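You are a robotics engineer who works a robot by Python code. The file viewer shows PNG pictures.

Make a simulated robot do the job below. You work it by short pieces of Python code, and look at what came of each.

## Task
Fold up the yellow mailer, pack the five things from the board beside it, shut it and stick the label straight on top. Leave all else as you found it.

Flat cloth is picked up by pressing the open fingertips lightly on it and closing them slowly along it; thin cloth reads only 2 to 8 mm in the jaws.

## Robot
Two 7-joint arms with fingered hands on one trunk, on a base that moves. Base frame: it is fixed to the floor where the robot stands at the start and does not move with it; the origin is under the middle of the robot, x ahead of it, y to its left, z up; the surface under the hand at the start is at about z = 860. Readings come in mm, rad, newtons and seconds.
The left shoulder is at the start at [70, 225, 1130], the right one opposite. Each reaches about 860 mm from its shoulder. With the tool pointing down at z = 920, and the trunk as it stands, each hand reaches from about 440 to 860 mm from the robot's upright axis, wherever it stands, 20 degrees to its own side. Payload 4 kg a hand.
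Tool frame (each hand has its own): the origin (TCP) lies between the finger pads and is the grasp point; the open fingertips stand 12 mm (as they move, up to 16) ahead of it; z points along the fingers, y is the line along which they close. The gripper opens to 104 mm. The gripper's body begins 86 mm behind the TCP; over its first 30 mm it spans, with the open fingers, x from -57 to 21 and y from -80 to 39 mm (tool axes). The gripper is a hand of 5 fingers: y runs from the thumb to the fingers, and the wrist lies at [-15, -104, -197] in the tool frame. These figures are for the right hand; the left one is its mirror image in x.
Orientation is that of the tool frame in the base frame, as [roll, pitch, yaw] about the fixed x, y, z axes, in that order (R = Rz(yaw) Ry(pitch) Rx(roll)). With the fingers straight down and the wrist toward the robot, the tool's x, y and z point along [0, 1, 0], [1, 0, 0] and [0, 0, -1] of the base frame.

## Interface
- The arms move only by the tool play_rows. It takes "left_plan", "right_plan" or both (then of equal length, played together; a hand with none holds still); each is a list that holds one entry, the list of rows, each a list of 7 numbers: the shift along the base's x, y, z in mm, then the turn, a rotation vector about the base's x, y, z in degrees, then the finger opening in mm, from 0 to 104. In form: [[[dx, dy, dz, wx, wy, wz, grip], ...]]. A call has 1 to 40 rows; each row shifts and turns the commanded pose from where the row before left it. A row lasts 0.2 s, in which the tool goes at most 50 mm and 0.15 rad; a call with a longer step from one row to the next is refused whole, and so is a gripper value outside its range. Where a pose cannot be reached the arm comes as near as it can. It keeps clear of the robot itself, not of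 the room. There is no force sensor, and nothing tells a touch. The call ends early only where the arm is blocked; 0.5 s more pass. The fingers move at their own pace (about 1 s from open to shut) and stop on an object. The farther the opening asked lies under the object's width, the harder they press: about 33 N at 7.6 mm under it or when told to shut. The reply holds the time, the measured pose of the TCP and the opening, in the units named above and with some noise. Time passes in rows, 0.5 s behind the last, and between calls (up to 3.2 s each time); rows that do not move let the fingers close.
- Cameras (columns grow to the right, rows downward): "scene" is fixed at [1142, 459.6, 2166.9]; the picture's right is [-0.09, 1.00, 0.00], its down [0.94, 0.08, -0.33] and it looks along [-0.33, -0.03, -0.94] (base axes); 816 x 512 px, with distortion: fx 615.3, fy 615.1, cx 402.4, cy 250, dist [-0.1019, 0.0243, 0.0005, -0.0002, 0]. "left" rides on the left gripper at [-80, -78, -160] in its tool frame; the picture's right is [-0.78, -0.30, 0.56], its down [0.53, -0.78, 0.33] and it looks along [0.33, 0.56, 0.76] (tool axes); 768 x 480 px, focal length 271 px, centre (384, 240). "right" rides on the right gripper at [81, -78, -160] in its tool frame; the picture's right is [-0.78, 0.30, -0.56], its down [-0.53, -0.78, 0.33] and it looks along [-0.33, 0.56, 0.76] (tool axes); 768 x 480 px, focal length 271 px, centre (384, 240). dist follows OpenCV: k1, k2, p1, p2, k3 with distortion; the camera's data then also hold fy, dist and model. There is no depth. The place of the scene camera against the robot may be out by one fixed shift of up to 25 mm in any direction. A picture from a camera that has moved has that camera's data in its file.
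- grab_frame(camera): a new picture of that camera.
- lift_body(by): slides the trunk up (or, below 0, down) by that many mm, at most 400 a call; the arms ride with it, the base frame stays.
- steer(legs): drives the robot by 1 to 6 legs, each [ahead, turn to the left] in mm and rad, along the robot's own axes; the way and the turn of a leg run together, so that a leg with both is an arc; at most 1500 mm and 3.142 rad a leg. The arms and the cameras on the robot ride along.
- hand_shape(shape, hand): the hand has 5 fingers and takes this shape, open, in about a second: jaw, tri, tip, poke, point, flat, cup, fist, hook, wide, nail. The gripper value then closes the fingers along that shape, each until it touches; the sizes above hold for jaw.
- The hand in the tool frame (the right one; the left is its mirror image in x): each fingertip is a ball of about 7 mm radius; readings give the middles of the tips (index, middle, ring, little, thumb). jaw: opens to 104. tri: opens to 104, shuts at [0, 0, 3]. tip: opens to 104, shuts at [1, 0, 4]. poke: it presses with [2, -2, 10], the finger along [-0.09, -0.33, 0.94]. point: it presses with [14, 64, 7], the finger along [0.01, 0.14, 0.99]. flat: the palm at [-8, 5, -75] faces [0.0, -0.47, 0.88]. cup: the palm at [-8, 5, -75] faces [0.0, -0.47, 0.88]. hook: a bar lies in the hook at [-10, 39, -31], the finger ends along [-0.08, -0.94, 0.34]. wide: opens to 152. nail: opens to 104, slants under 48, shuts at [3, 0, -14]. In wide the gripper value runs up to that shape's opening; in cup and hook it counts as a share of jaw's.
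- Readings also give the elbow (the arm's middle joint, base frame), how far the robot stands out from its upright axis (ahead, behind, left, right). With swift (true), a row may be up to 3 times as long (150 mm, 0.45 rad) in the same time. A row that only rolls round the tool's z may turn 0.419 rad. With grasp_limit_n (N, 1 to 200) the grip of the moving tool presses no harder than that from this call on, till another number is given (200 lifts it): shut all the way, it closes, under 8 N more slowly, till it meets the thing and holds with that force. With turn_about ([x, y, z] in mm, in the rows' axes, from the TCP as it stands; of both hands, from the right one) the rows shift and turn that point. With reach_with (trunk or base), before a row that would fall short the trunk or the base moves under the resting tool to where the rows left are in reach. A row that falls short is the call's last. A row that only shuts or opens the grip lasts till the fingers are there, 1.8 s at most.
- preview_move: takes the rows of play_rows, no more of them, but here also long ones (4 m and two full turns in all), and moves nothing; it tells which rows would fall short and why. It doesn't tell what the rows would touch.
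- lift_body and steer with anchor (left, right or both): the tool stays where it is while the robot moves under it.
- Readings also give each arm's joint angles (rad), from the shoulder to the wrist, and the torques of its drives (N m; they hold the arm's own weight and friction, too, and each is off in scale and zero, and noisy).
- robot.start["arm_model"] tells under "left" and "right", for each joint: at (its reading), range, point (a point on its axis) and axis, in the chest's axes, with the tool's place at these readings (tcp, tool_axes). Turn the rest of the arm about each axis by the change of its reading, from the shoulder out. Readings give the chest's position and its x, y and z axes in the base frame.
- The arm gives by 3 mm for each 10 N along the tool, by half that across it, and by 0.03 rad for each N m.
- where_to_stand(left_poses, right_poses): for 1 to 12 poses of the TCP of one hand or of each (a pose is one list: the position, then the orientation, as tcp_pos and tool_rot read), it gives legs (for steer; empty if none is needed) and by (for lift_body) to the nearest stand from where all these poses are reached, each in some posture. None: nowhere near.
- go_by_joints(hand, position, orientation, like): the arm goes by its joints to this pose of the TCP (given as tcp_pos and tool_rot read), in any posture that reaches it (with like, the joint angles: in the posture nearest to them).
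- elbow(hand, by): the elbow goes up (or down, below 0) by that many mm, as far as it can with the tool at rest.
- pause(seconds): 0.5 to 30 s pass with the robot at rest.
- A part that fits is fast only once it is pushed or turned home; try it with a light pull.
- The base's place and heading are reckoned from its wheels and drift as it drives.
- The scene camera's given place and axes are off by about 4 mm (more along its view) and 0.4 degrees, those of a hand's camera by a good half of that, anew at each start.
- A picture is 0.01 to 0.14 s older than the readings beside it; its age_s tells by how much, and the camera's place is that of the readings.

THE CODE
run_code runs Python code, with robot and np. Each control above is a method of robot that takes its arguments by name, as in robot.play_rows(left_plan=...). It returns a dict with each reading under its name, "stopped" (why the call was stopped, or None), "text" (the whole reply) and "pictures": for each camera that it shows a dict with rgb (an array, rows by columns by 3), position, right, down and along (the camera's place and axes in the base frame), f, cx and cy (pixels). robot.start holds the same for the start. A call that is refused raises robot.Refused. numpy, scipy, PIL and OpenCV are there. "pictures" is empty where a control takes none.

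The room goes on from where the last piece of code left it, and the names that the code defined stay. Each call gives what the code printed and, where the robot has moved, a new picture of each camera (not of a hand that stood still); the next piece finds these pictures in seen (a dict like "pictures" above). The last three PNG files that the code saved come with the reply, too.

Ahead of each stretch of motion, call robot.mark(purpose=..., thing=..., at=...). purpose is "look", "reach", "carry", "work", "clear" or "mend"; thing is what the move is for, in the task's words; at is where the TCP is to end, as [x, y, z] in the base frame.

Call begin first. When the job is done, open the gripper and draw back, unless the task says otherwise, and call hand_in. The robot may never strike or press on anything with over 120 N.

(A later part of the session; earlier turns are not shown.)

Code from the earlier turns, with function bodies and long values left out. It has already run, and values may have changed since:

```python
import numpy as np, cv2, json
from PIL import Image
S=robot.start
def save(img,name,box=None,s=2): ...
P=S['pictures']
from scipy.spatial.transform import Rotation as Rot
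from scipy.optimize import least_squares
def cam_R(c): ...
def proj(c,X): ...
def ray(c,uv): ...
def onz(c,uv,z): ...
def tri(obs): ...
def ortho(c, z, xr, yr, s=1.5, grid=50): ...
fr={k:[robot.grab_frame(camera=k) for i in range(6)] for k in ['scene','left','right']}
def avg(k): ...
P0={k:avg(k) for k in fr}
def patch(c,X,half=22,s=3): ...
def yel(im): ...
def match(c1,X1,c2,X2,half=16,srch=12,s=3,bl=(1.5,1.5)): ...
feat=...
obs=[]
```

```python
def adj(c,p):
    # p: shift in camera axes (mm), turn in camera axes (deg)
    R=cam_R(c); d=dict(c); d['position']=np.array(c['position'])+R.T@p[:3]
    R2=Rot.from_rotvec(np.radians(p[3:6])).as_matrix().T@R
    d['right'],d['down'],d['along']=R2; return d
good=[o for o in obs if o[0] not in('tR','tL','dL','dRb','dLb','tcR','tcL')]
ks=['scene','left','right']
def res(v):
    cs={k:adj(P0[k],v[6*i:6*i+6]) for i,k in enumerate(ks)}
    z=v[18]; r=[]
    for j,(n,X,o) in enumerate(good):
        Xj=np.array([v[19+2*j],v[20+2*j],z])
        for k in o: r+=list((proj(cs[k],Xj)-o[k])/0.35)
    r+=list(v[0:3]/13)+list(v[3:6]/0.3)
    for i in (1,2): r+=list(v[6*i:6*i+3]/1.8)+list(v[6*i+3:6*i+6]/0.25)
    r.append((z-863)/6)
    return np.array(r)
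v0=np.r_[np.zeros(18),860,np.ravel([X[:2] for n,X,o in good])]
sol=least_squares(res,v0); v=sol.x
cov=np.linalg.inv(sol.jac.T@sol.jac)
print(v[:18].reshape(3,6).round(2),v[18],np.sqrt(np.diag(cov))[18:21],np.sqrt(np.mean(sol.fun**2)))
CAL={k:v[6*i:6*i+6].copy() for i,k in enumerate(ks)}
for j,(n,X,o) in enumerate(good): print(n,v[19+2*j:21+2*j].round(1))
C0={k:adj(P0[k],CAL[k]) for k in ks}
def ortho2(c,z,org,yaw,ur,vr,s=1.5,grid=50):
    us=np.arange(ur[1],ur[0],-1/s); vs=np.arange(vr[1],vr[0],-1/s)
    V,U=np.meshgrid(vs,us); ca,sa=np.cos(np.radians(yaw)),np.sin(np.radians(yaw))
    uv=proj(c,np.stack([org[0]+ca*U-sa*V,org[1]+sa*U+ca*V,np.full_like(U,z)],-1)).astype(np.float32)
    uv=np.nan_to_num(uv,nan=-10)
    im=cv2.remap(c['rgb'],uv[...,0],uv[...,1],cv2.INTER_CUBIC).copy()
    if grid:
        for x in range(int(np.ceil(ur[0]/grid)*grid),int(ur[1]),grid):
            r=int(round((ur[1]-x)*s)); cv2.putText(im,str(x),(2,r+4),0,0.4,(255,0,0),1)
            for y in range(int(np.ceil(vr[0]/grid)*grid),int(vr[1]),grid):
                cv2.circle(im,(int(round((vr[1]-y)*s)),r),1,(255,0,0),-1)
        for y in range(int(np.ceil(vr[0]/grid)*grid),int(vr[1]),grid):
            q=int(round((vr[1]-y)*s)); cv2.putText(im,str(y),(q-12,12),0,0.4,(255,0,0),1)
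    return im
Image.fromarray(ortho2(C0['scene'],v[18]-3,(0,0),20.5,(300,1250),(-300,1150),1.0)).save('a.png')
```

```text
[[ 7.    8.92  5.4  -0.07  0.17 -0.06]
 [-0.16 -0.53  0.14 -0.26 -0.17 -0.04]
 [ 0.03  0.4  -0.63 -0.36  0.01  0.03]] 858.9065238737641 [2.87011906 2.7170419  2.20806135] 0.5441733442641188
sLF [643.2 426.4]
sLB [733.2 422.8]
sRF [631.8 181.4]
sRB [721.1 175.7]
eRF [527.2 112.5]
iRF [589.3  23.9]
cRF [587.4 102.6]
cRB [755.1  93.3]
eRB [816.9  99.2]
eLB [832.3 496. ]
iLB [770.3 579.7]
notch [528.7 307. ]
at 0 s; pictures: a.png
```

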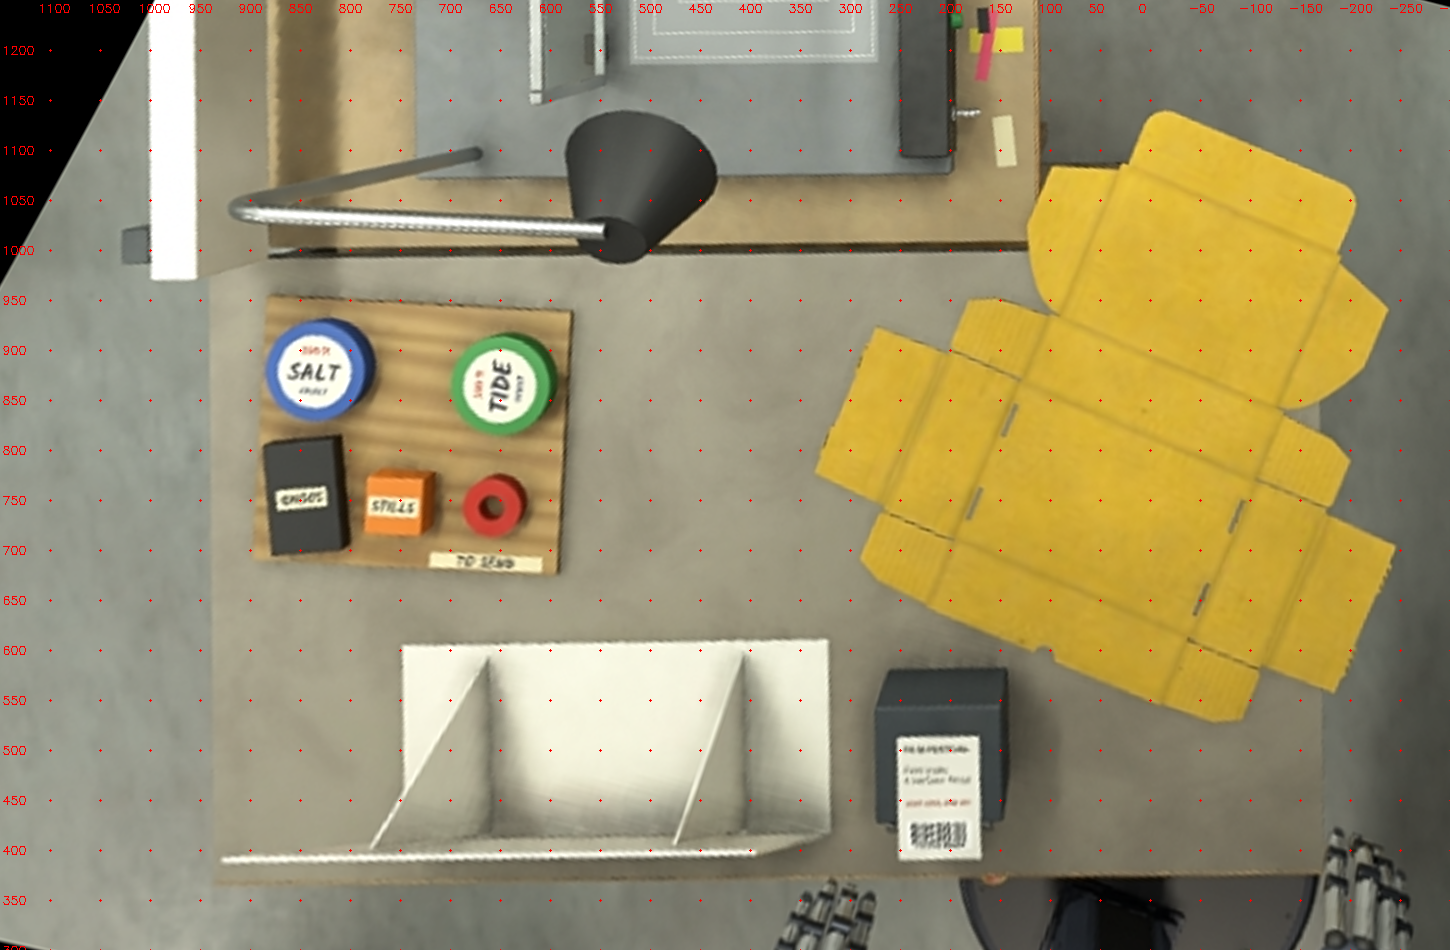

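```python
TY=20.0
def T(a,l,z=0.):   # table frame -> base frame
    c,s=np.cos(np.radians(TY)),np.sin(np.radians(TY)); return np.array([c*a-s*l,s*a+c*l,z])
def Ti(X):
    c,s=np.cos(np.radians(TY)),np.sin(np.radians(TY)); return np.array([c*X[0]+s*X[1],-s*X[0]+c*X[1],X[2]])
Image.fromarray(ortho2(C0['scene'],0,(0,0),20,(-700,1700),(-1500,900),0.45,200)).save('a.png')
Image.fromarray(ortho2(C0['right'],0,(0,0),20,(-700,1700),(-2200,600),0.45,200)).save('b.png')
save(P0['left']['rgb'],'c.png',(400,0,768,480),2.5)
# label corners
lab=[((300+708/5,170+79/5),(150+900/4,570/4)),((300+525/5,170+305/5),(150+1032/4,537/4)),((300+848/5,170+578/5),(150+976/4,372/4)),((300+1086/5,170+301/5),(150+848/4,401/4))]
for l,s in lab:
    X,e=tri([(C0['left'],np.array(l)-0.4),(C0['scene'],np.array(s)-0.4)]); print('label',Ti(X).round(1),e)
for l,s in [((300+385/5,170+478/5),(150+1192/4,648/4)),((300+790/5,170+930/5),(150+1095/4,383/4)),((300+431/5,170+318/5),(150+1080/4,565/4))]:
    X,e=tri([(C0['left'],np.array(l)-0.4),(C0['scene'],np.array(s)-0.4)]); print('card/disp',Ti(X).round(1),e)
X,e=tri([(C0['right'],np.array([307.5,416])),(C0['scene'],np.array([226,127.6]))]); print('table corner',Ti(X).round(1),e)
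```

```text
label [555.8 167.4 933.2] [array([-0.2,  0.2]), array([-0.1,  0. ])]
label [554.6 244.5 933.4] [array([-0.5,  0.4]), array([-0.4,  0.1])]
label [439.2 241.7 933.2] [array([-0.6,  0.5]), array([-0.4,  0.1])]
label [440.3 165.1 934.9] [array([-0.3,  0.2]), array([-0.1, -0. ])]
card/disp [610.5 327.3 859.8] [array([-0.7,  0.7]), array([-0.7,  0.3])]
card/disp [417.5 323.  858.7] [array([-0.4,  0.4]), array([-0.3,  0.1])]
card/disp [578.5 265.6 932.3] [array([-0.7,  0.6]), array([-0.6,  0.2])]
table corner [ 381.5 -166.2  862.7] [array([-1.1, -0.5]), array([-0.6, -0.2])]
at 0 s; pictures: a.png, b.png, c.png
```

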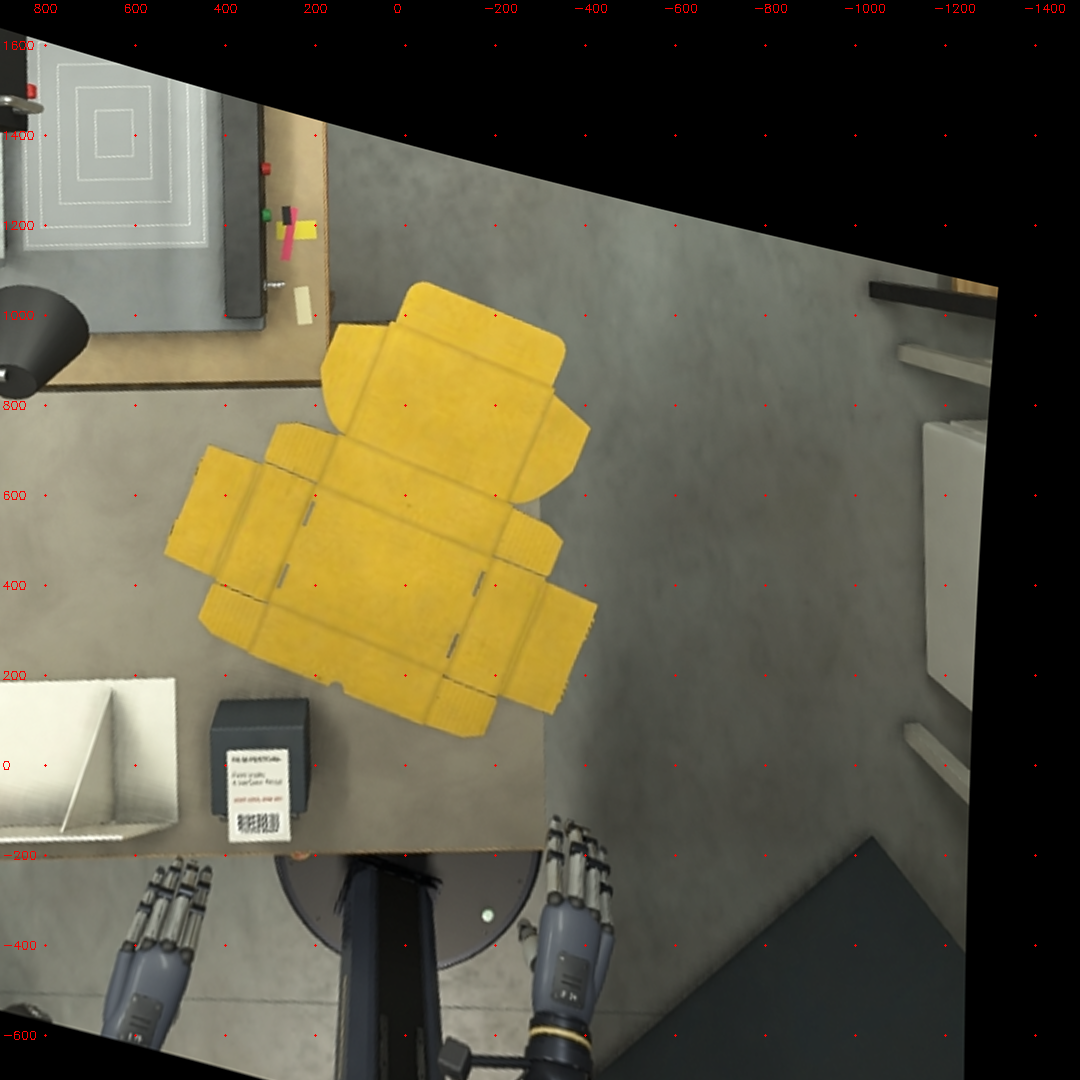

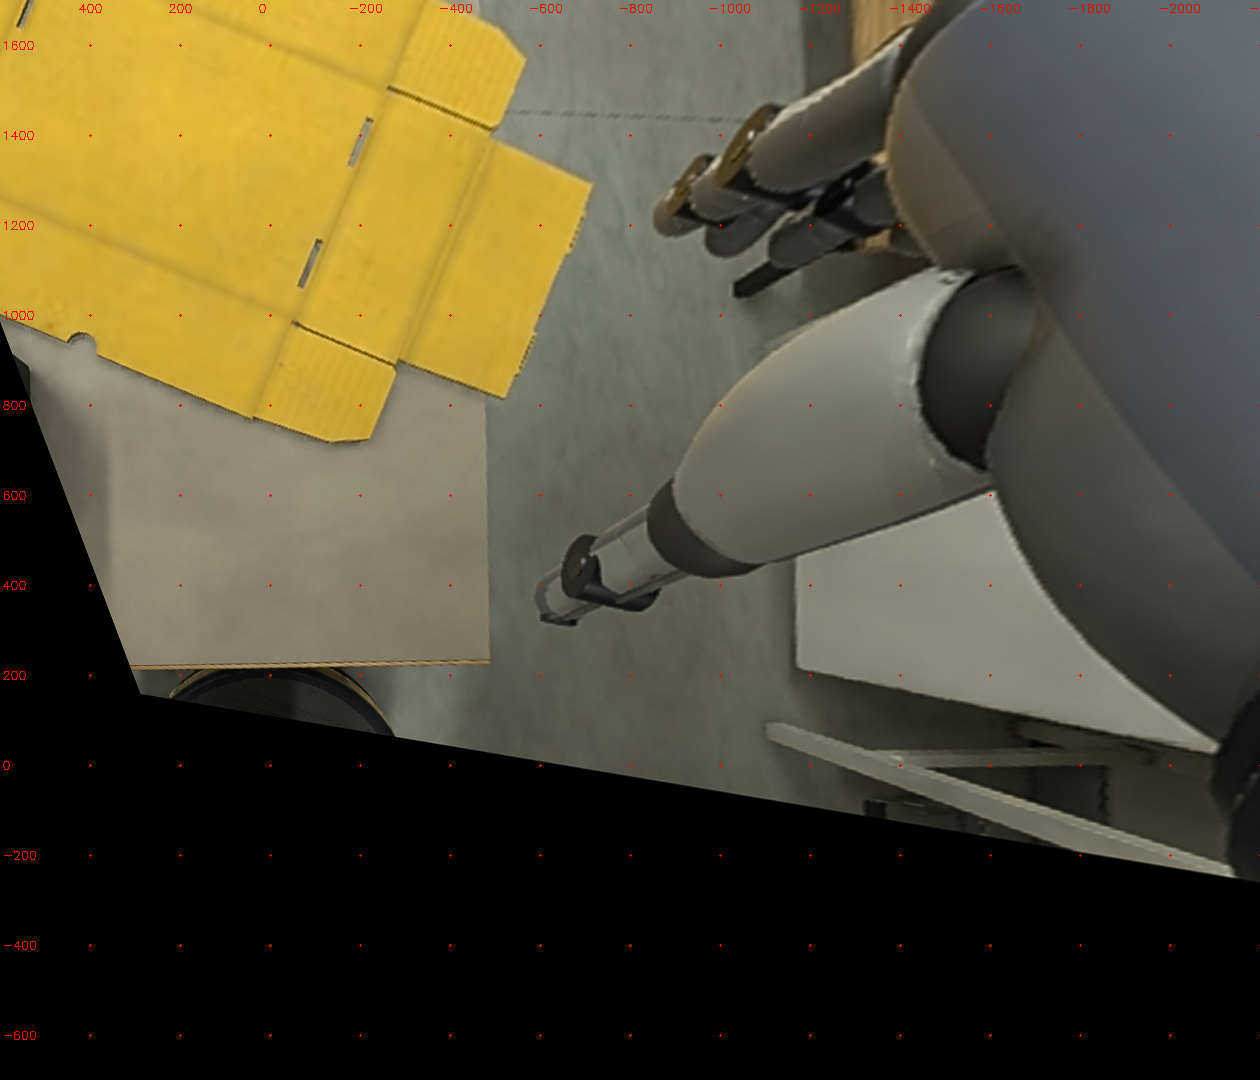

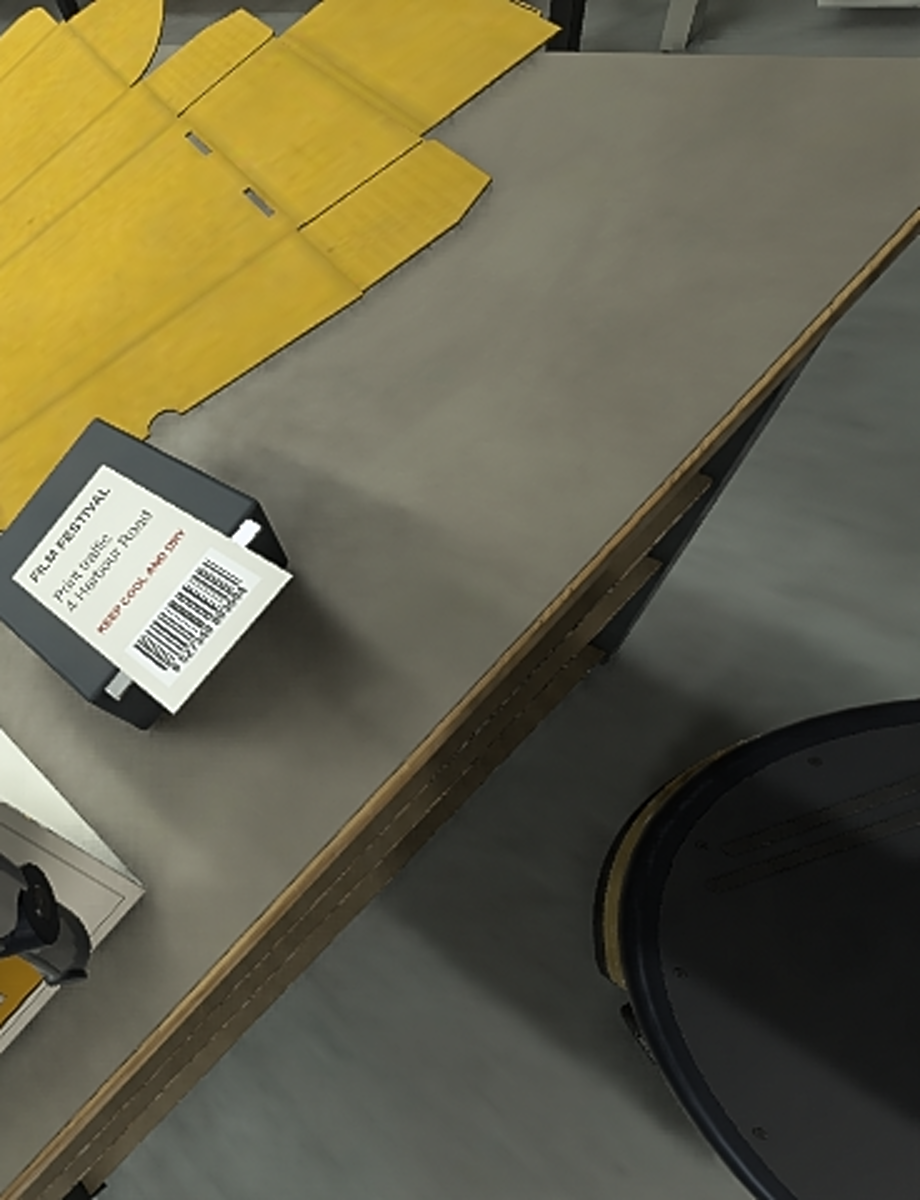

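```python
print('cabinet corner',Ti(onz(C0['left'],(642,264),0)).round(), Ti(onz(C0['left'],(638,259),40)).round(), Ti(onz(C0['left'],(436,474),0)).round())
ZT=857.0
B0=(682.5,301.0); BY=-2.7
ims=[ortho2(C0[k],859.5,B0,BY,(-180,410),(-300,300),2.2,0).astype(float) for k in ks]
w=[np.ones(ims[0].shape[:2])*0.05,(ims[1].sum(-1)>0)*0.0,(ims[2].sum(-1)>0)*1.0]
im=(sum(i*x[...,None] for i,x in zip(ims,w))/sum(w)[...,None]).astype(np.uint8)
def gridon(im,ur,vr,s,g=20):
    im=im.copy()
    for x in range(int(np.ceil(ur[0]/g)*g),ur[1],g):
        r=int(round((ur[1]-x)*s)); cv2.putText(im,str(x),(2,r+4),0,0.4,(255,0,0),1)
        for y in range(int(np.ceil(vr[0]/g)*g),vr[1],g): im[r,min(int(round((vr[1]-y)*s)),im.shape[1]-1)]=(255,0,0)
    for y in range(int(np.ceil(vr[0]/g)*g),vr[1],g):
        cv2.putText(im,str(y),(int((vr[1]-y)*s)-12,12),0,0.4,(255,0,0),1)
    return im
Image.fromarray(gridon(im,(-180,410),(-300,300),2.2)).save('a.png')
# the card's face
def plane_view(c,O,ex,ey,w,h,s):
    xs=np.arange(0,w,1/s); ys=np.arange(h,0,-1/s); X,Y=np.meshgrid(xs,ys)
    uv=np.nan_to_num(proj(c,O+X[...,None]*ex+Y[...,None]*ey),nan=-10).astype(np.float32)
    return cv2.remap(c['rgb'],uv[...,0],uv[...,1],cv2.INTER_CUBIC)
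cO=T(414,750,859); cex=T(0,-1); cey=T(0.5,0,0.866)
Image.fromarray(plane_view(C0['left'],cO,cex,cey,430,310,2)).save('b.png')
```

```text
cabinet corner [ 396. -149.   -0.] [ 411. -145.   40.] [389. 934.   0.]
Traceback (most recent call last):
  File "code7", line 16, in <module>
    Image.fromarray(gridon(im,(-180,410),(-300,300),2.2)).save('a.png')
                    ~~~~~~^^^^^^^^^^^^^^^^^^^^^^^^^^^^^^
  File "code7", line 12, in gridon
    for y in range(int(np.ceil(vr[0]/g)*g),vr[1],g): im[r,min(int(round((vr[1]-y)*s)),im.shape[1]-1)]=(255,0,0)
                                                     ~~^^^^^^^^^^^^^^^^^^^^^^^^^^^^^^^^^^^^^^^^^^^^^^
IndexError: index 1298 is out of bounds for axis 0 with size 1298
at 0 s; pictures: none, as the robot has not moved
```

```python
def gridon(im,ur,vr,s,g=20):
    im=im.copy()
    for x in range(int(np.ceil(ur[0]/g)*g),ur[1],g):
        r=min(int(round((ur[1]-x)*s)),im.shape[0]-1); cv2.putText(im,str(x),(2,r+4),0,0.4,(255,0,0),1)
        for y in range(int(np.ceil(vr[0]/g)*g),vr[1],g): cv2.circle(im,(int(round((vr[1]-y)*s)),r),1,(255,0,0),-1)
    for y in range(int(np.ceil(vr[0]/g)*g),vr[1],g):
        cv2.putText(im,str(y),(int((vr[1]-y)*s)-12,12),0,0.4,(255,0,0),1)
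    return im
Image.fromarray(gridon(im,(-180,410),(-300,300),2.2)).save('a.png')
def plane_view(c,O,ex,ey,w,h,s):
    xs=np.arange(0,w,1/s); ys=np.arange(h,0,-1/s); X,Y=np.meshgrid(xs,ys)
    uv=np.nan_to_num(proj(c,O+X[...,None]*ex+Y[...,None]*ey),nan=-10).astype(np.float32)
    return cv2.remap(c['rgb'],uv[...,0],uv[...,1],cv2.INTER_CUBIC)
cO=T(414,750,859); cex=T(0,-1); cey=T(0.5,0,0.866)
Image.fromarray(plane_view(C0['left'],cO,cex,cey,430,310,2)).save('b.png')
# crease profiles
def profile(c,fixed,rng,axis,z=859.5):
    t=np.arange(rng[0],rng[1],0.25); out=0
    ca,sa=np.cos(np.radians(BY)),np.sin(np.radians(BY))
    for f in fixed:
        U,V=(t,np.full_like(t,f)) if axis=='u' else (np.full_like(t,f),t)
        uv=proj(c,np.stack([B0[0]+ca*U-sa*V,B0[1]+sa*U+ca*V,np.full_like(U,z)],-1)).astype(np.float32)
        out=out+cv2.remap(c['rgb'].astype(np.float32),uv[None,:,0],uv[None,:,1],cv2.INTER_CUBIC)[0]
    return t,out/len(fixed)
from scipy.signal import find_peaks
for k in ks:
    for ax,fx,rg in [('u',np.arange(-110,-60,2.),(-180,410)),('u',np.arange(50,100,2.),(-180,410)),('v',np.arange(-20,20,2.),(-300,300)),('v',np.arange(100,140,2.),(-230,230)),('v',np.arange(245,285,2.),(-230,230))]:
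        t,p=profile(C0[k],fx,rg,ax); g=p[:,0]+p[:,1]; pk,_=find_peaks(-g,prominence=7)
        y=(p[:,0]-p[:,2])>75; e=t[np.where(np.diff(y.astype(int))!=0)[0]]
        print(k,ax,fx.mean(),'creases',t[pk][y[pk]].round(1),'edges',e.round(1))
```

```text
scene u -86.0 creases [-87.2  82.2 156.  224.2 286.2 321.5] edges [-162.   387.8]
scene u 74.0 creases [-88.2  81.2 155.  208.5 321. ] edges [-163.   388.5]
scene v -1.0 creases [-208.  -201.2 -127.2  130.   204.8] edges [-280.8  282.8]
scene v 119.0 creases [-124.     4.5  128.   148.8  179.5] edges [-205.   208.5]
scene v 264.0 creases [-116.    22.2  120.2  173.8] edges [-180.5  186.5]
left u -86.0 creases [-150.2  -86.5   82.2  155.5  222.5  288.2  320.2] edges [-160.5  387. ]
left u 74.0 creases [-86.8  82.  155.2 236.8 320.2] edges [-137.8  388.5]
left v -1.0 creases [-207.5 -200.8 -127.2  129.8  204.5  211.2] edges [-266.8  279.5]
left v 119.0 creases [-200.2 -193.5 -185.8 -178.2 -170.8 -163.2 -140.8 -124.     4.2  128.
  141.2  149.   156.8  164.5  172.2  179.8  202.8] edges [-204.2  207.8]
left v 264.0 creases [-115.2   22.2  120.2  175.2] edges [-161.5  185.5]
right u -86.0 creases [-151.2  -87.2   82.8  156.8  225.   287.8  323. ] edges [-161.8  390.8]
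right u 74.0 creases [-87.5  -4.8  82.5 156.8 212.2 323.5] edges [-151.2 -151.  -150.   390.5]
right v -1.0 creases [-208.2 -201.5 -127.8  130.2  175.8] edges [-281.  198.]
right v 119.0 creases [-194.5 -186.8 -171.5 -164.  -141.5 -124.5    4.8  128.2  142.8  150.2] edges [-205.8  163.2]
right v 264.0 creases [-116.5   22.5] edges [-181.2  119.8]
at 0 s; pictures: a.png, b.png
```

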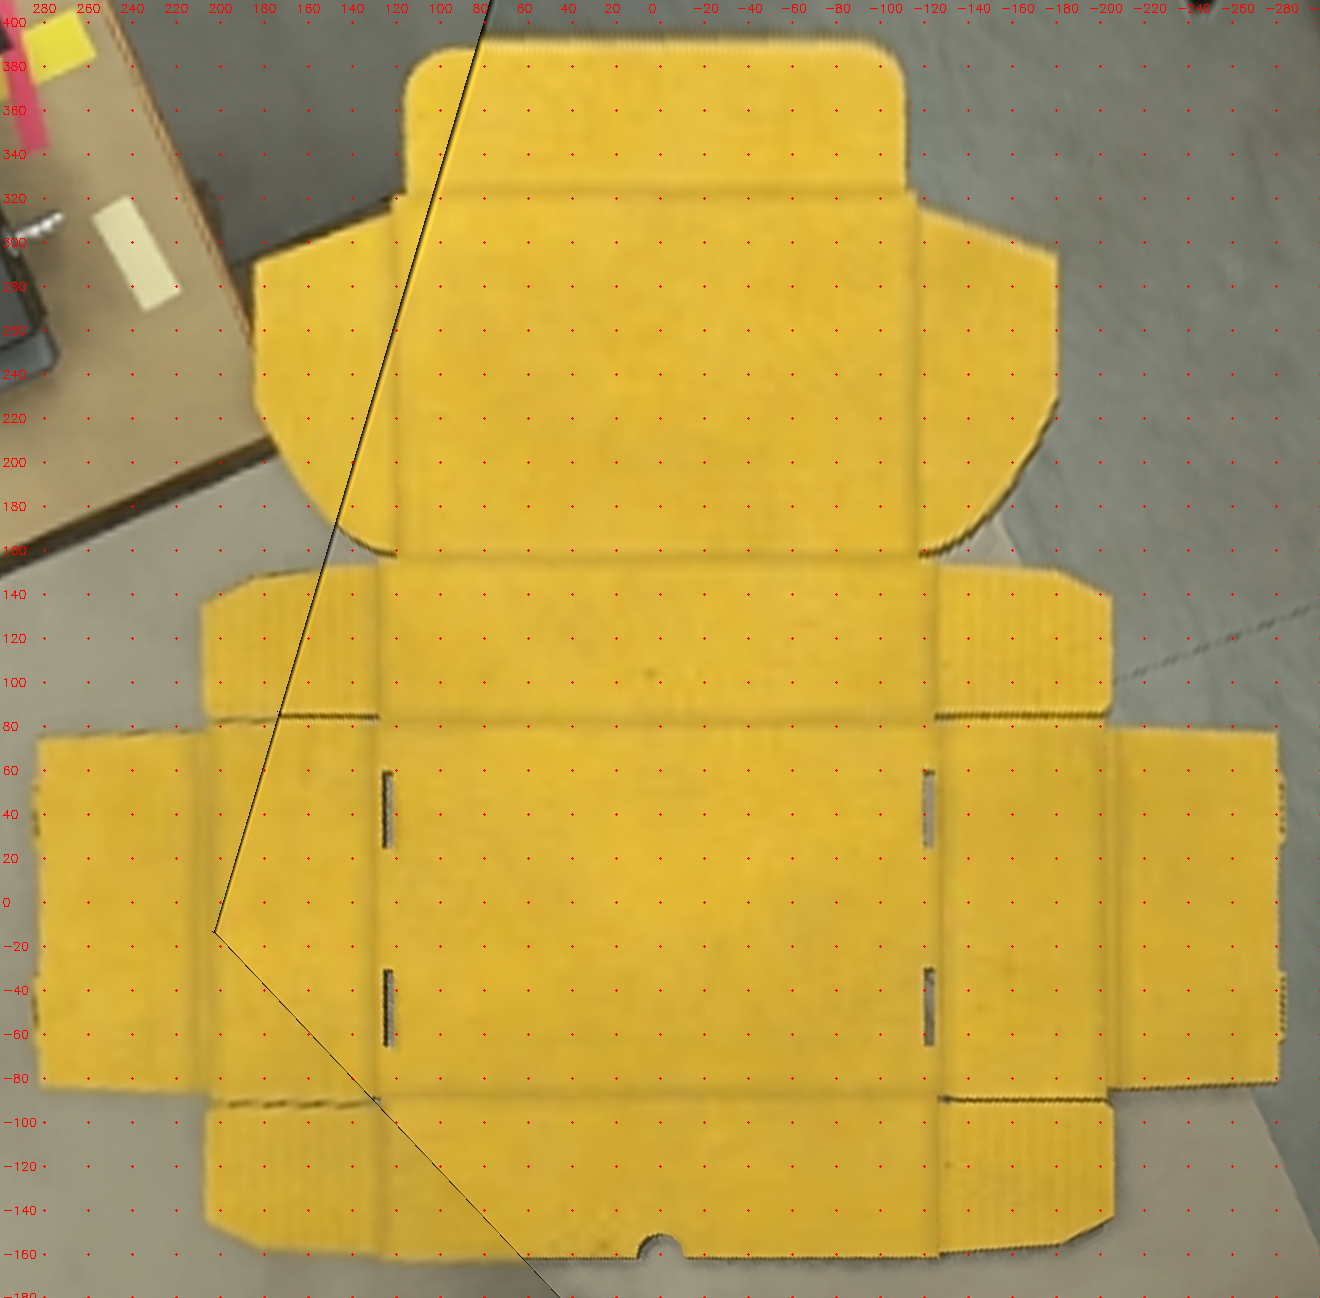

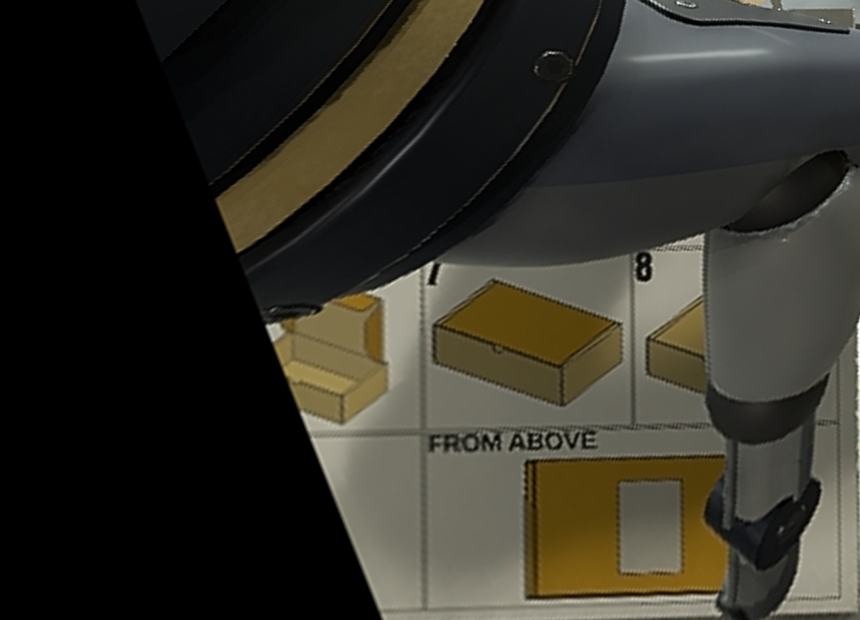

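```python
import pickle
def Rz(d): return Rot.from_euler('z',d,degrees=True).as_matrix()
def Rx(d): return Rot.from_euler('x',d,degrees=True).as_matrix()
def Ry(d): return Rot.from_euler('y',d,degrees=True).as_matrix()
def H(R=np.eye(3),p=(0,0,0)):
    M=np.eye(4);M[:3,:3]=R;M[:3,3]=p;return M
def ap(M,P): return np.asarray(P,float)@M[:3,:3].T+M[:3,3]
inv=np.linalg.inv
def hinge(p,ax,deg):
    R=Rot.from_rotvec(np.radians(deg)*np.array(ax,float)/np.linalg.norm(ax)).as_matrix(); p=np.array(p,float); return H(R,p-R@p)
# ---- blank model, box frame: u ahead, v left, w up, origin mid-plane of the base
DU,DV=84.7,128.7
def mir(P,s): return [(a,s*b) for a,b in P]
PAN={'base':[(-DU,-DV),(DU,-DV),(DU,DV),(-DU,DV)],
 'front':[(-DU,-126.2),(-159.2,-126.2),(-159.2,126.2),(-DU,126.2)],
 'back':[(DU,-126.2),(158.4,-126.2),(158.4,126.2),(DU,126.2)],
 'lid':[(158.4,-118),(324.1,-118),(324.1,118),(158.4,118)],
 'tuck':[(324.1,-113),(372,-113),(386,-107),(391.4,-94),(391.4,94),(386,107),(372,113),(324.1,113)]}
for n,s in (('L',1),('R',-1)):
    PAN['fe'+n]=mir([(-87.5,126.2),(-156.5,126.2),(-153,183),(-141,206.5),(-89,206.5)],s)
    PAN['be'+n]=mir([(87.5,126.2),(156,126.2),(152.5,183),(140.5,206.5),(89,206.5)],s)
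    PAN['out'+n]=mir([(-86,DV),(-86,202.8),(86,202.8),(86,DV)],s)
    PAN['br'+n]=mir([(-83,202.8),(-82,209.5),(82,209.5),(83,202.8)],s)
    PAN['in'+n]=mir([(-82,209.5),(-79.5,282),(79.5,282),(82,209.5)],s)
    PAN['dust'+n]=mir([(160,118),(162,130),(170,145),(186,159),(206,172),(231,183.3),(295,183.3),(318,118)],s)
def frames(A):
    g=lambda k:A.get(k,0.); F={'base':np.eye(4)}
    F['front']=hinge((-DU,0,0),(0,1,0),g('front')); F['back']=hinge((DU,0,0),(0,-1,0),g('back'))
    F['lid']=F['back']@hinge((158.4,0,0),(0,-1,0),g('lid')); F['tuck']=F['lid']@hinge((324.1,0,0),(0,-1,0),g('tuck'))
    for n,s in (('L',1),('R',-1)):
        h=lambda v,k:hinge((0,s*v,0),(s,0,0),g(k+n))
        F['fe'+n]=F['front']@h(126.2,'fe'); F['be'+n]=F['back']@h(126.2,'be')
        F['out'+n]=h(DV,'out'); F['br'+n]=F['out'+n]@h(202.8,'br'); F['in'+n]=F['br'+n]@h(209.5,'in')
        F['dust'+n]=F['lid']@h(118,'dust')
    return F
def polys(B,A):
    F=frames(A); return {k:ap(B@F[k],np.c_[np.array(PAN[k]),np.zeros(len(PAN[k]))]) for k in PAN}
def overlay(c,B,A,s=2,box=None,extra=(),skip=()):
    im=cv2.resize(c['rgb'],None,fx=s,fy=s,interpolation=cv2.INTER_CUBIC)
    for k,p in polys(B,A).items():
        if k in skip: continue
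        for i in range(len(p)):
            q=(proj(c,np.linspace(p[i],p[(i+1)%len(p)],6))+0.5)*s-0.5
            if np.isfinite(q).all() and np.abs(q).max()<9000: cv2.polylines(im,[(q*16).astype(np.int32)],False,(0,60,255),1,cv2.LINE_AA,4)
    for X in extra:
        q=(proj(c,np.array(X,float))+0.5)*s-0.5
        if np.isfinite(q).all(): cv2.circle(im,tuple(q.round().astype(int)),3,(255,0,255),-1)
    if box: im=im[int(box[1]*s):int(box[3]*s),int(box[0]*s):int(box[2]*s)]
    return im
TF=H(Rz(TY))
BOX=H(Rz(BY),(B0[0],B0[1],858.3))@H(p=(-2.4,1.3,0))
print('box in table frame',Ti(BOX[:3,3]))
# ---- arms
AM=S['arm_model']
def fk(hand,q):
    m=AM[hand]; M=np.eye(4); pts=[]
    for i in range(7):
        pts.append(ap(M,m['point'][i])); M=M@hinge(m['point'][i],m['axis'][i],np.degrees(q[i]-m['at'][i]))
    u,_,vt=np.linalg.svd(np.array(m['tool_axes']).T)
    return M@H(u@vt,m['tcp']),np.array(pts)
def ik(hand,M,q0,wq=0.5):
    rg=np.array(AM[hand]['range'])
    def f(q):
        F,_=fk(hand,q); return np.r_[F[:3,3]-M[:3,3],200*Rot.from_matrix(F[:3,:3]@M[:3,:3].T).as_rotvec(),wq*(q-q0)]
    s=least_squares(f,np.clip(q0,rg[:,0]+.06,rg[:,1]-.06),bounds=(rg[:,0]+.05,rg[:,1]-.05),max_nfev=40)
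    return s.x,np.linalg.norm(s.fun[:6])
RD=np.array([[0,1,0],[1,0,0],[0,0,-1.]]).T   # tool down, wrist to the robot
def tool(yaw=0,pitch=0,roll=0): # pitch>0: fingers swing ahead (toward tool y); roll>0: fingers swing to the left
    return Rz(yaw)@Ry(-pitch)@Rx(roll)@RD
def chest(a,l,hd,z): return TF@H(Rz(hd),(a,l,z))
def boxT(a,l,yaw): return TF@H(Rz(yaw),(a,l,858.3))
from scipy.spatial.transform import Slerp
def interp(M0,M1,t):
    R=Slerp([0,1],Rot.from_matrix([M0[:3,:3],M1[:3,:3]]))(t).as_matrix(); return H(R,M0[:3,3]*(1-t)+M1[:3,3]*t)
def track(hand,C,Ms,q0,n=6):
    q=np.array(q0,float); M0=C@fk(hand,q)[0]
    for nm,M in Ms:
        worst=0
        for t in np.linspace(0,1,n+1)[1:]:
            q,e=ik(hand,inv(C)@interp(M0,M,t),q); worst=max(worst,e)
        pts=ap(C,fk(hand,q)[1]); M0=M
        print(f'{nm:10s} err {worst:5.1f} q',q.round(2),'elbow',Ti(pts[3]).round(),'wrist',Ti(pts[5]).round(),'d',np.linalg.norm(pts[5]-pts[1]).round())
    return q
Rp=Rz(-20)@np.array([[1,0,0],[0,0,-1],[0,1,0.]]).T   # palm up, pointing left and 20 deg ahead
G=H(Rp,(275,-166,0))
B1=boxT(700,-76,0)
C=chest(120,-420,42,1130)
seq=[('pre',BOX@G@H(p=(0,0,-70))),('pinch',BOX@G),('moved',B1@G)]+[(f'b{b}',B1@frames({'back':b,'lid':-min(20,b/5)})['lid']@G) for b in (45,90,125)]
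seq+=[('frontA',B1@H(tool(35,30),(0,0,0))@H(p=(0,60,-2))),]
seq[-1]=('frontA',B1@H(tool(35,30),(-150,-116,-15))@H(p=(0,60,-2)))
seq+=[('frontB',B1@H(tool(35,0),(-58,-110,45))@H(p=(0,60,-2))),('flapA',B1@H(tool(90,30),(0,-272,-15))@H(p=(0,60,-2))),('flapB',B1@H(tool(90,0),(0,-60,80))),('earB',B1@H(tool(90,30),(100,-190,45)))]
q=track('right',C,seq,S['right_joint angles'])
q=track('left',C,[('hov',B1@H(tool(0),(-25,40,150))),('hold',B1@H(tool(0),(-25,40,12))),('hold2',B1@H(tool(0),(30,40,12)))],S['left_joint angles'])
```

```text
box in table frame [742.57586327  51.54420505 858.3       ]
pre        err   0.0 q [ 0.7   1.07 -0.91  1.61 -2.43  0.61  0.61] elbow [ 601. -668. 1006.] wrist [ 740. -394.  963.] d 473.0
pinch      err   0.0 q [ 0.87  0.87 -0.96  1.31 -2.31  0.61  0.4 ] elbow [ 618. -601.  994.] wrist [ 787. -343.  963.] d 532.0
moved      err   0.0 q [ 0.93  0.79 -0.74  0.79 -1.39  0.83 -0.98] elbow [ 624. -573.  998.] wrist [ 893. -422.  963.] d 607.0
b45        err   0.0 q [ 0.74  1.05 -0.71  1.44 -2.02  0.37 -0.56] elbow [ 606. -662. 1011.] wrist [ 804. -422. 1015.] d 509.0
b90        err   0.0 q [ 0.21  0.77 -0.08  1.87 -2.81  0.33 -0.64] elbow [ 526. -663.  900.] wrist [ 696. -422.  998.] d 414.0
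b125       err   0.0 q [-0.02  0.54  0.    1.96 -2.81 -0.13 -1.32] elbow [ 447. -658.  847.] wrist [ 633. -422.  925.] d 390.0
frontA     err  85.0 q [ 0.08  0.23 -0.1   2.25 -2.81  1.14 -2.95] elbow [ 405. -564.  811.] wrist [ 539. -356.  998.] d 314.0
frontB     err   0.0 q [ 1.97  0.65 -2.21  1.79 -2.04  0.96 -1.66] elbow [ 637. -508. 1226.] wrist [ 614. -224. 1103.] d 432.0
flapA      err   7.5 q [ 1.98  1.36 -2.52  1.84 -2.81 -0.37 -2.13] elbow [ 597. -725. 1147.] wrist [ 713. -487.  985.] d 420.0
flapB      err  70.6 q [ 2.08  0.72 -2.52  1.68 -2.81 -0.1  -1.63] elbow [ 635. -541. 1239.] wrist [ 698. -287. 1072.] d 457.0
earB       err  58.0 q [ 1.95  1.1  -2.5   1.42 -2.8  -0.62 -1.94] elbow [ 630. -653. 1175.] wrist [ 815. -455. 1022.] d 511.0
hov        err 150.0 q [-1.1   2.52  1.11  1.78  1.44 -0.39  0.65] elbow [  89.   95. 1248.] wrist [ 385.   26. 1183.] d 434.0
hold       err 191.9 q [-1.1   2.52  0.87  1.86  1.   -0.23  1.06] elbow [  88.   97. 1244.] wrist [ 359.   33. 1106.] d 415.0
hold2      err 237.9 q [-1.1   2.52  0.89  1.84  0.95 -0.21  1.11] elbow [  88.   97. 1244.] wrist [ 364.   38. 1113.] d 421.0
at 0 s; pictures: none, as the robot has not moved
```

```python
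def _rot(ax,a):
    ax=ax/np.linalg.norm(ax);K=np.array([[0,-ax[2],ax[1]],[ax[2],0,-ax[0]],[-ax[1],ax[0],0]]);return np.eye(3)+np.sin(a)*K+(1-np.cos(a))*K@K
def sub1(ax,p,q):
    p=p-ax*(ax@p);q=q-ax*(ax@q);return np.arctan2(ax@np.cross(p,q),p@q)
def sub2(w1,w2,p,q):
    d=w1@w2;al=(d*(w2@p)-w1@q)/(d*d-1);be=(d*(w1@q)-w2@p)/(d*d-1);cr=np.cross(w1,w2)
    g2=(p@p-al*al-be*be-2*al*be*d)/(cr@cr)
    if g2<0:return []
    return [(sub1(w1,z,q),sub1(w2,p,z)) for z in (al*w1+be*w2+s*np.sqrt(g2)*cr for s in(1,-1))]
def three(W,R):
    out=[]
    for a,b in sub2(W[0],W[1],W[2],R@W[2]):
        R3=(_rot(W[0],a)@_rot(W[1],b)).T@R; e=np.cross(W[2],[.3,.5,.8]); out.append((a,b,sub1(W[2],e,R3@e)))
    return out
ARM={}
for h in('left','right'):
    m=AM[h];Wx=np.array(m['axis']);Wx/=np.linalg.norm(Wx,axis=1)[:,None];Pt=np.array(m['point']);at=np.array(m['at']);rg=np.array(m['range'])
    qs=np.linspace(0.35,rg[3,1],200); ds=[np.linalg.norm(Pt[3]+_rot(Wx[3],x-at[3])@(Pt[5]-Pt[3])-Pt[1]) for x in qs]
    ARM[h]=(Wx,Pt,at,rg,qs,np.array(ds),fk(h,at)[0])
print(ARM['right'][5][[0,10,-1]])
def ikall(h,M,sws=range(-40,181,10)):
    # swivel 0: elbow straight down, 90: out to its side, 180: up
    Wx,Pt,at,rg,qs,ds,M0=ARM[h]; G=M@inv(M0); w=ap(G,Pt[5])-Pt[1]; d=np.linalg.norm(w); out=[]
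    if d>ds.max() or d<ds.min(): return out
    q4=np.interp(d,ds[::-1],qs[::-1]); R4=_rot(Wx[3],q4-at[3]); w0=Pt[3]+R4@(Pt[5]-Pt[3])-Pt[1]; e0=Pt[3]-Pt[1]
    n0=w0/np.linalg.norm(w0); p0=e0-n0*(n0@e0); p0/=np.linalg.norm(p0); n=w/d
    dn=np.array([0,0,-1.])+n*n[2]; dn/=np.linalg.norm(dn); sd=np.cross(n,dn)*(1 if h=='left' else -1)
    for sw in sws:
        p=np.cos(np.radians(sw))*dn+np.sin(np.radians(sw))*sd
        Rs=np.c_[n,p,np.cross(n,p)]@np.c_[n0,p0,np.cross(n0,p0)].T
        for a in three(Wx[:3],Rs):
            for b in three(Wx[4:],(Rs@R4).T@G[:3,:3]):
                q=at+np.r_[a,q4-at[3],b]; q=(q+np.pi)%(2*np.pi)-np.pi
                mg=np.minimum(q-rg[:,0],rg[:,1]-q).min()
                if mg>0.03: out.append((sw,q,Pt[1]+Rs@e0,mg))
    return out
def show(h,C,seq,sw=60):
    for nm,M in seq:
        o=ikall(h,inv(C)@M); wr=ap(M,[-15 if h=='right' else 15,-104,-197]); s=f'{nm:8s} wrist {Ti(wr).round()} d {np.linalg.norm(wr-ap(C,ARM[h][1][1])):.0f}'
        for sg in(1,-1):
            oo=[x for x in o if x[1][5]*sg>0]
            if oo:
                b=min(oo,key=lambda x:abs(x[0]-sw)); s+=f'\n    j6{sg:+d} sw {sorted(set(x[0] for x in oo))[0]}..{max(x[0] for x in oo)}({len(oo)}) @{b[0]} q {b[1].round(1)} el {Ti(ap(C,b[2])).round()}'
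        print(s)
np.set_printoptions(linewidth=200,suppress=True)
show('right',C,seq)
show('left',C,[('hold',B1@H(tool(0),(-25,40,12))),('hold2',B1@H(tool(0),(30,40,12)))])
```

```text
[637.21664112 632.37115831 236.62801403]
pre      wrist [ 740. -394.  962.] d 473
    j6+1 sw -10..110(13) @60 q [ 0.4  0.9 -0.4  1.6 -2.4  0.8  0.3] el [ 569. -653.  940.]
    j6-1 sw -40..120(15) @60 q [ 0.4  0.9 -0.4  1.6  0.7 -0.8 -2.8] el [ 569. -653.  940.]
pinch    wrist [ 788. -342.  962.] d 533
    j6+1 sw 0..120(13) @60 q [ 0.7  0.8 -0.7  1.3 -2.4  0.7  0.2] el [ 600. -591.  958.]
    j6-1 sw -40..130(15) @60 q [ 0.7  0.8 -0.7  1.3  0.8 -0.7 -2.9] el [ 600. -591.  958.]
moved    wrist [ 894. -422.  962.] d 607
    j6+1 sw -30..140(18) @60 q [ 0.9  0.8 -0.7  0.8 -1.4  0.8 -1. ] el [ 622. -571.  993.]
    j6-1 sw -40..140(17) @60 q [ 0.9  0.8 -0.7  0.8  1.7 -0.8  2.2] el [ 622. -571.  993.]
b45      wrist [ 804. -422. 1015.] d 509
    j6+1 sw -40..160(20) @60 q [ 0.6  0.9 -0.4  1.4 -2.   0.5 -0.7] el [ 594. -648.  975.]
    j6-1 sw -40..160(20) @60 q [ 0.6  0.9 -0.4  1.4  1.1 -0.5  2.4] el [ 594. -648.  975.]
b90      wrist [ 697. -422.  998.] d 414
    j6+1 sw -40..160(18) @70 q [ 0.3  1.1 -0.4  1.9  2.7  0.3  0.4] el [ 567. -704.  980.]
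    j6-1 sw -40..160(19) @50 q [ 0.2  0.8 -0.1  1.9  0.2 -0.3  2.6] el [ 532. -671.  910.]
b125     wrist [ 633. -422.  926.] d 390
    j6+1 sw -20..120(13) @60 q [ 0.   0.9 -0.3  2.   1.4  0.4  1. ] el [ 507. -706.  911.]
    j6-1 sw -30..120(16) @60 q [ 0.   0.9 -0.3  2.  -1.8 -0.4 -2.2] el [ 507. -706.  911.]
frontA   wrist [ 446. -283.  994.] d 316
    j6+1 sw -10..40(6) @40 q [ 0.4  0.5 -0.8  2.2  2.8  1.5 -2.1] el [ 514. -556.  861.]
    j6-1 sw -20..130(16) @60 q [ 0.7  0.6 -1.2  2.2 -0.2 -1.6  1.3] el [ 584. -554.  928.]
frontB   wrist [ 615. -224. 1102.] d 432
    j6+1 sw 40..130(10) @60 q [ 1.   0.6 -0.9  1.8 -2.5  1.6 -2.2] el [ 624. -516.  997.]
    j6-1 sw -20..130(16) @60 q [ 1.   0.6 -0.9  1.8  0.6 -1.6  0.9] el [ 624. -516.  997.]
flapA    wrist [ 715. -486.  994.] d 419
    j6+1 sw -20..170(20) @60 q [ 0.   1.   0.   1.8 -1.4  0.9  2.3] el [ 523. -725.  942.]
    j6-1 sw -20..170(19) @60 q [ 0.   1.   0.   1.8  1.8 -0.9 -0.9] el [ 523. -725.  942.]
flapB    wrist [ 715. -240. 1135.] d 494
    j6+1 sw -10..130(14) @60 q [ 1.1  0.7 -0.9  1.5 -1.8  1.3  2.9] el [ 637. -522. 1031.]
    j6-1 sw -20..130(17) @60 q [ 1.1  0.7 -0.9  1.5  1.3 -1.3 -0.2] el [ 637. -522. 1031.]
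earB     wrist [ 815. -455. 1022.] d 511
    j6+1 sw -30..160(20) @60 q [ 0.6  1.  -0.4  1.4 -1.2  0.9  2.1] el [ 589. -664.  979.]
    j6-1 sw -30..160(18) @60 q [ 0.6  1.  -0.4  1.4  1.9 -0.9 -1. ] el [ 589. -664.  979.]
hold     wrist [ 571.  -21. 1067.] d 583
    j6+1 sw 10..130(8) @70 q [ 1.3  0.1 -1.3  1.  -2.   1.  -3. ] el [ 262.    7. 1052.]
    j6-1 sw 0..140(15) @60 q [ 1.2  0.  -1.1  1.   1.  -1.1  0.1] el [ 263.   -3. 1031.]
hold2    wrist [ 626.  -21. 1067.] d 635
    j6+1 sw 20..140(5) @40 q [ 1.3 -0.3 -0.8  0.4 -2.3  1.   2.9] el [ 322.  -84. 1064.]
    j6-1 sw 20..140(13) @60 q [ 1.4 -0.3 -1.1  0.4  1.1 -0.9 -0.1] el [ 320.  -75. 1076.]
at 0 s; pictures: none, as the robot has not moved
```

```python
from scipy.interpolate import PchipInterpolator
from scipy.ndimage import gaussian_filter1d
O2W=np.eye(4)          # odometry frame -> world (start) frame
LAST=S; CMD={}; GRIP={'left':104.,'right':104.}; LOG=[]
def measO(h,r=None):
    r=r or LAST; return H(Rot.from_euler('xyz',r[h+'_tool_rot']).as_matrix(),r[h+'_tcp_pos'])
def meas(h,r=None): return O2W@measO(h,r)
def cmd(h): return O2W@CMD[h]
def resync(hs=('left','right')):
    for h in hs: CMD[h]=measO(h)
resync()
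def wcam(k,c):
    c=adj(c,CAL[k])
    if k!='scene':
        c['position']=ap(O2W,c['position'])
        for a in('right','down','along'): c[a]=O2W[:3,:3]@c[a]
    return c
RAW={}
def look(keys=('scene','left','right'),n=3,tag=None):
    out={}
    for k in keys:
        ps=[robot.grab_frame(camera=k)['pictures'][k] for i in range(n)]
        c=dict(ps[-1]); c['rgb']=np.mean([p['rgb'] for p in ps],0).round().astype(np.uint8)
        RAW[k]=c; out[k]=wcam(k,c); LOG.append((tag,k,c,O2W.copy()))
    return out
def status(hs=('left','right')):
    print('t',LAST['t'],'stopped',LAST['stopped'])
    for h in hs:
        M=meas(h); D=cmd(h)
        print(h,'T',Ti(M[:3,3]).round(1),'err',(M[:3,3]-D[:3,3]).round(1),'rot err',np.degrees(Rot.from_matrix(M[:3,:3]@D[:3,:3].T).as_rotvec()).round(1),'grip',LAST[h+'_grip_width'],'q',np.round(LAST[h+'_joint angles'],2),'elbow',Ti(ap(O2W,LAST[h+'_elbow'])).round())
def done(r,sync=()):
    global LAST; LAST=r; resync(sync); return r
def dense(h,keys,start=None,g0=None,rnd=12.):
    # keys: (pose in world, grip or None); a dense path with rounded corners; s is in mm (1 deg counts 4 mm)
    Ms=[cmd(h) if start is None else start]+[k[0] for k in keys]; gs=[GRIP[h] if g0 is None else g0]
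    for k in keys: gs.append(gs[-1] if k[1] is None else k[1])
    Pn=[Ms[0][:3,3]];Q=[Rot.from_matrix(Ms[0][:3,:3]).as_quat()];Gs=[gs[0]]
    for i in range(len(keys)):
        a,b=Ms[i],Ms[i+1]; rv=Rot.from_matrix(b[:3,:3]@a[:3,:3].T).as_rotvec()
        L=max(np.linalg.norm(b[:3,3]-a[:3,3]),4*np.degrees(np.linalg.norm(rv)),abs(gs[i+1]-gs[i])*0.5,0.5); n=int(np.ceil(L))
        for t in np.arange(1,n+1)/n:
            Pn.append(a[:3,3]*(1-t)+b[:3,3]*t); q=(Rot.from_rotvec(rv*t)*Rot.from_matrix(a[:3,:3])).as_quat()
            Q.append(q if q@Q[-1]>0 else -q); Gs.append(gs[i]*(1-t)+gs[i+1]*t)
    Pn,Q=np.array(Pn),np.array(Q)
    if rnd and len(Pn)>4:
        def sm(X):
            k=min(len(X)-1,int(4*rnd)); Y=np.r_[2*X[0]-X[k:0:-1],X,2*X[-1]-X[-2:-k-2:-1]]
            return gaussian_filter1d(Y,min(rnd,k/4),axis=0)[k:k+len(X)]
        Pn,Q=sm(Pn),sm(Q)
    return Pn,Q,np.array(Gs)
def sample(D,n,ease=True):
    Pn,Q,Gs=D; N=len(Pn)-1; w=np.ones(n)
    if ease and n>=4:
        w[0]=w[-1]=0.45
        if n>=7: w[1]=w[-2]=0.8
    s=np.cumsum(w)/w.sum()*N; f=lambda X:np.array([np.interp(s,np.arange(N+1),X[:,j]) for j in range(X.shape[1])]).T
    return [(H(Rot.from_quat(q).as_matrix(),p),float(g)) for p,q,g in zip(f(Pn),f(Q),np.interp(s,np.arange(N+1),Gs))]
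def nrows(D,v): return max(2,int(np.ceil((len(D[0])-1)/v))+2)
def torows(h,seq):
    M=CMD[h]; rows=[]; Wi=inv(O2W)
    for Mw,g in seq:
        N=Wi@Mw; rows.append([*map(float,N[:3,3]-M[:3,3]),*map(float,np.degrees(Rot.from_matrix(N[:3,:3]@M[:3,:3].T).as_rotvec())),float(np.clip(g,0,152))]); M=N
    return rows
def plan(v=30,rnd=12.,**kw):
    Ds={h:dense(h,k,rnd=rnd) for h,k in kw.items()}; n=max(nrows(D,v) for D in Ds.values())
    while True:
        out={h:sample(D,n) for h,D in Ds.items()}
        if all(np.linalg.norm(r[:3])<49 and np.linalg.norm(r[3:6])<8.5 for h in out for r in torows(h,out[h])): return out
        n+=1
def preview(pl):
    n=len(next(iter(pl.values()))); st=int(np.ceil(n/40)); idx=sorted(set(list(range(st-1,n,st))+[n-1]))[-40:]
    r=robot.preview_move(**{h+'_plan':[torows(h,[s[i] for i in idx])] for h,s in pl.items()}); print(n,'rows:',r['text'][:900]); return r
def play(pl,**kw):
    n=len(next(iter(pl.values())))
    for i in range(0,n,40):
        r=robot.play_rows(**{h+'_plan':[torows(h,s[i:i+40])] for h,s in pl.items()},**kw); done(r)
        for h,s in pl.items(): CMD[h]=inv(O2W)@s[i:i+40][-1][0]; GRIP[h]=s[i:i+40][-1][1]
        if r['stopped']: print('STOPPED',r['stopped'],r['text'][:600]); break
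    return r
def mark(p,thing,M): robot.mark(purpose=p,thing=thing,at=[float(x) for x in (inv(O2W)@M)[:3,3]])
def drive_pose(legs,p=(0,0,0)):
    x,y,t=p
    for d,w in legs:
        c=d if abs(w)<1e-6 else 2*d/w*np.sin(w/2); x+=c*np.cos(t+w/2);y+=c*np.sin(t+w/2);t+=w
    return np.array([x,y,t])
print('side table top',[Ti(onz(C0['right'],(562,215),z)).round() for z in(700,800,900)])
S1=T(140,-400); p1=drive_pose([[-200,-0.2]]); d=S1[:2]-p1[:2]; hd=np.arctan2(d[1],d[0])
legs=[[-200,-0.2],[0,float(hd+0.2)],[float(np.linalg.norm(d)),0],[0,float(np.radians(55)-hd)]]
print(legs,drive_pose(legs))
mark('reach','the yellow mailer',BOX@G)
r=done(robot.steer(legs=legs),('left','right')); print(r['text'])
```

```text
side table top [array([ 1179., -1551.,   700.]), array([ 1045., -1270.,   800.]), array([ 910., -989.,  900.])]
[[-200, -0.2], [0, -0.4402755978914467], [582.3871038247619, 0], [0, 1.600206686488328]] [ 268.36502424 -327.99422825    0.95993109]
t: 9.7
left_tcp_pos: [109.1, 161.8, 1063.1]
left_tool_rot: [-3.141, 0.0, 2.533]
left_grip_width: 103.5
left_shape: jaw
left_fingertips: [[-6.5, 58.3, 3.2], [11.4, 58.9, 4.4], [27.7, 60.1, 0.6], [42.8, 56.9, -19.0], [-0.2, -58.9, 1.4]]
left_joint angles: [-0.166, 1.152, 1.093, 2.4, 1.545, -1.937, 0.476]
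left_joint torques: [4.9, 12.42, 5.44, -0.36, -0.3, 0.83, 0.23]
left_elbow: [-143.9, 32.0, 1012.6]
right_tcp_pos: [511.2, 121.0, 1081.4]
right_tool_rot: [-3.141, 0.001, 2.533]
right_grip_width: 103.7
right_shape: jaw
right_fingertips: [[6.5, 58.2, 2.7], [-10.3, 59.5, 4.0], [-28.2, 59.5, 0.7], [-43.8, 56.9, -18.6], [0.0, -59.5, 1.8]]
right_joint angles: [1.84, 0.197, -1.401, 1.726, -1.923, 1.712, -1.67]
right_joint torques: [15.24, 0.92, 9.0, -2.61, -0.8, -0.02, 0.01]
right_elbow: [703.8, -160.9, 1219.8]
trunk travel left (down, up): [-625.0, 315.0]
robot x, y, heading: [262.8, -318.9, 0.966]
stands out: [582.0, 270.0, 605.0, 327.0]
chest position: [262.4, -322.6, 1130.2]
chest axes: [[0.5715, 0.8206, -0.0002], [-0.8206, 0.5715, 0.0001], [0.0002, 0.0001, 1.0]]
at 10 s; pictures: scene, right, left
```

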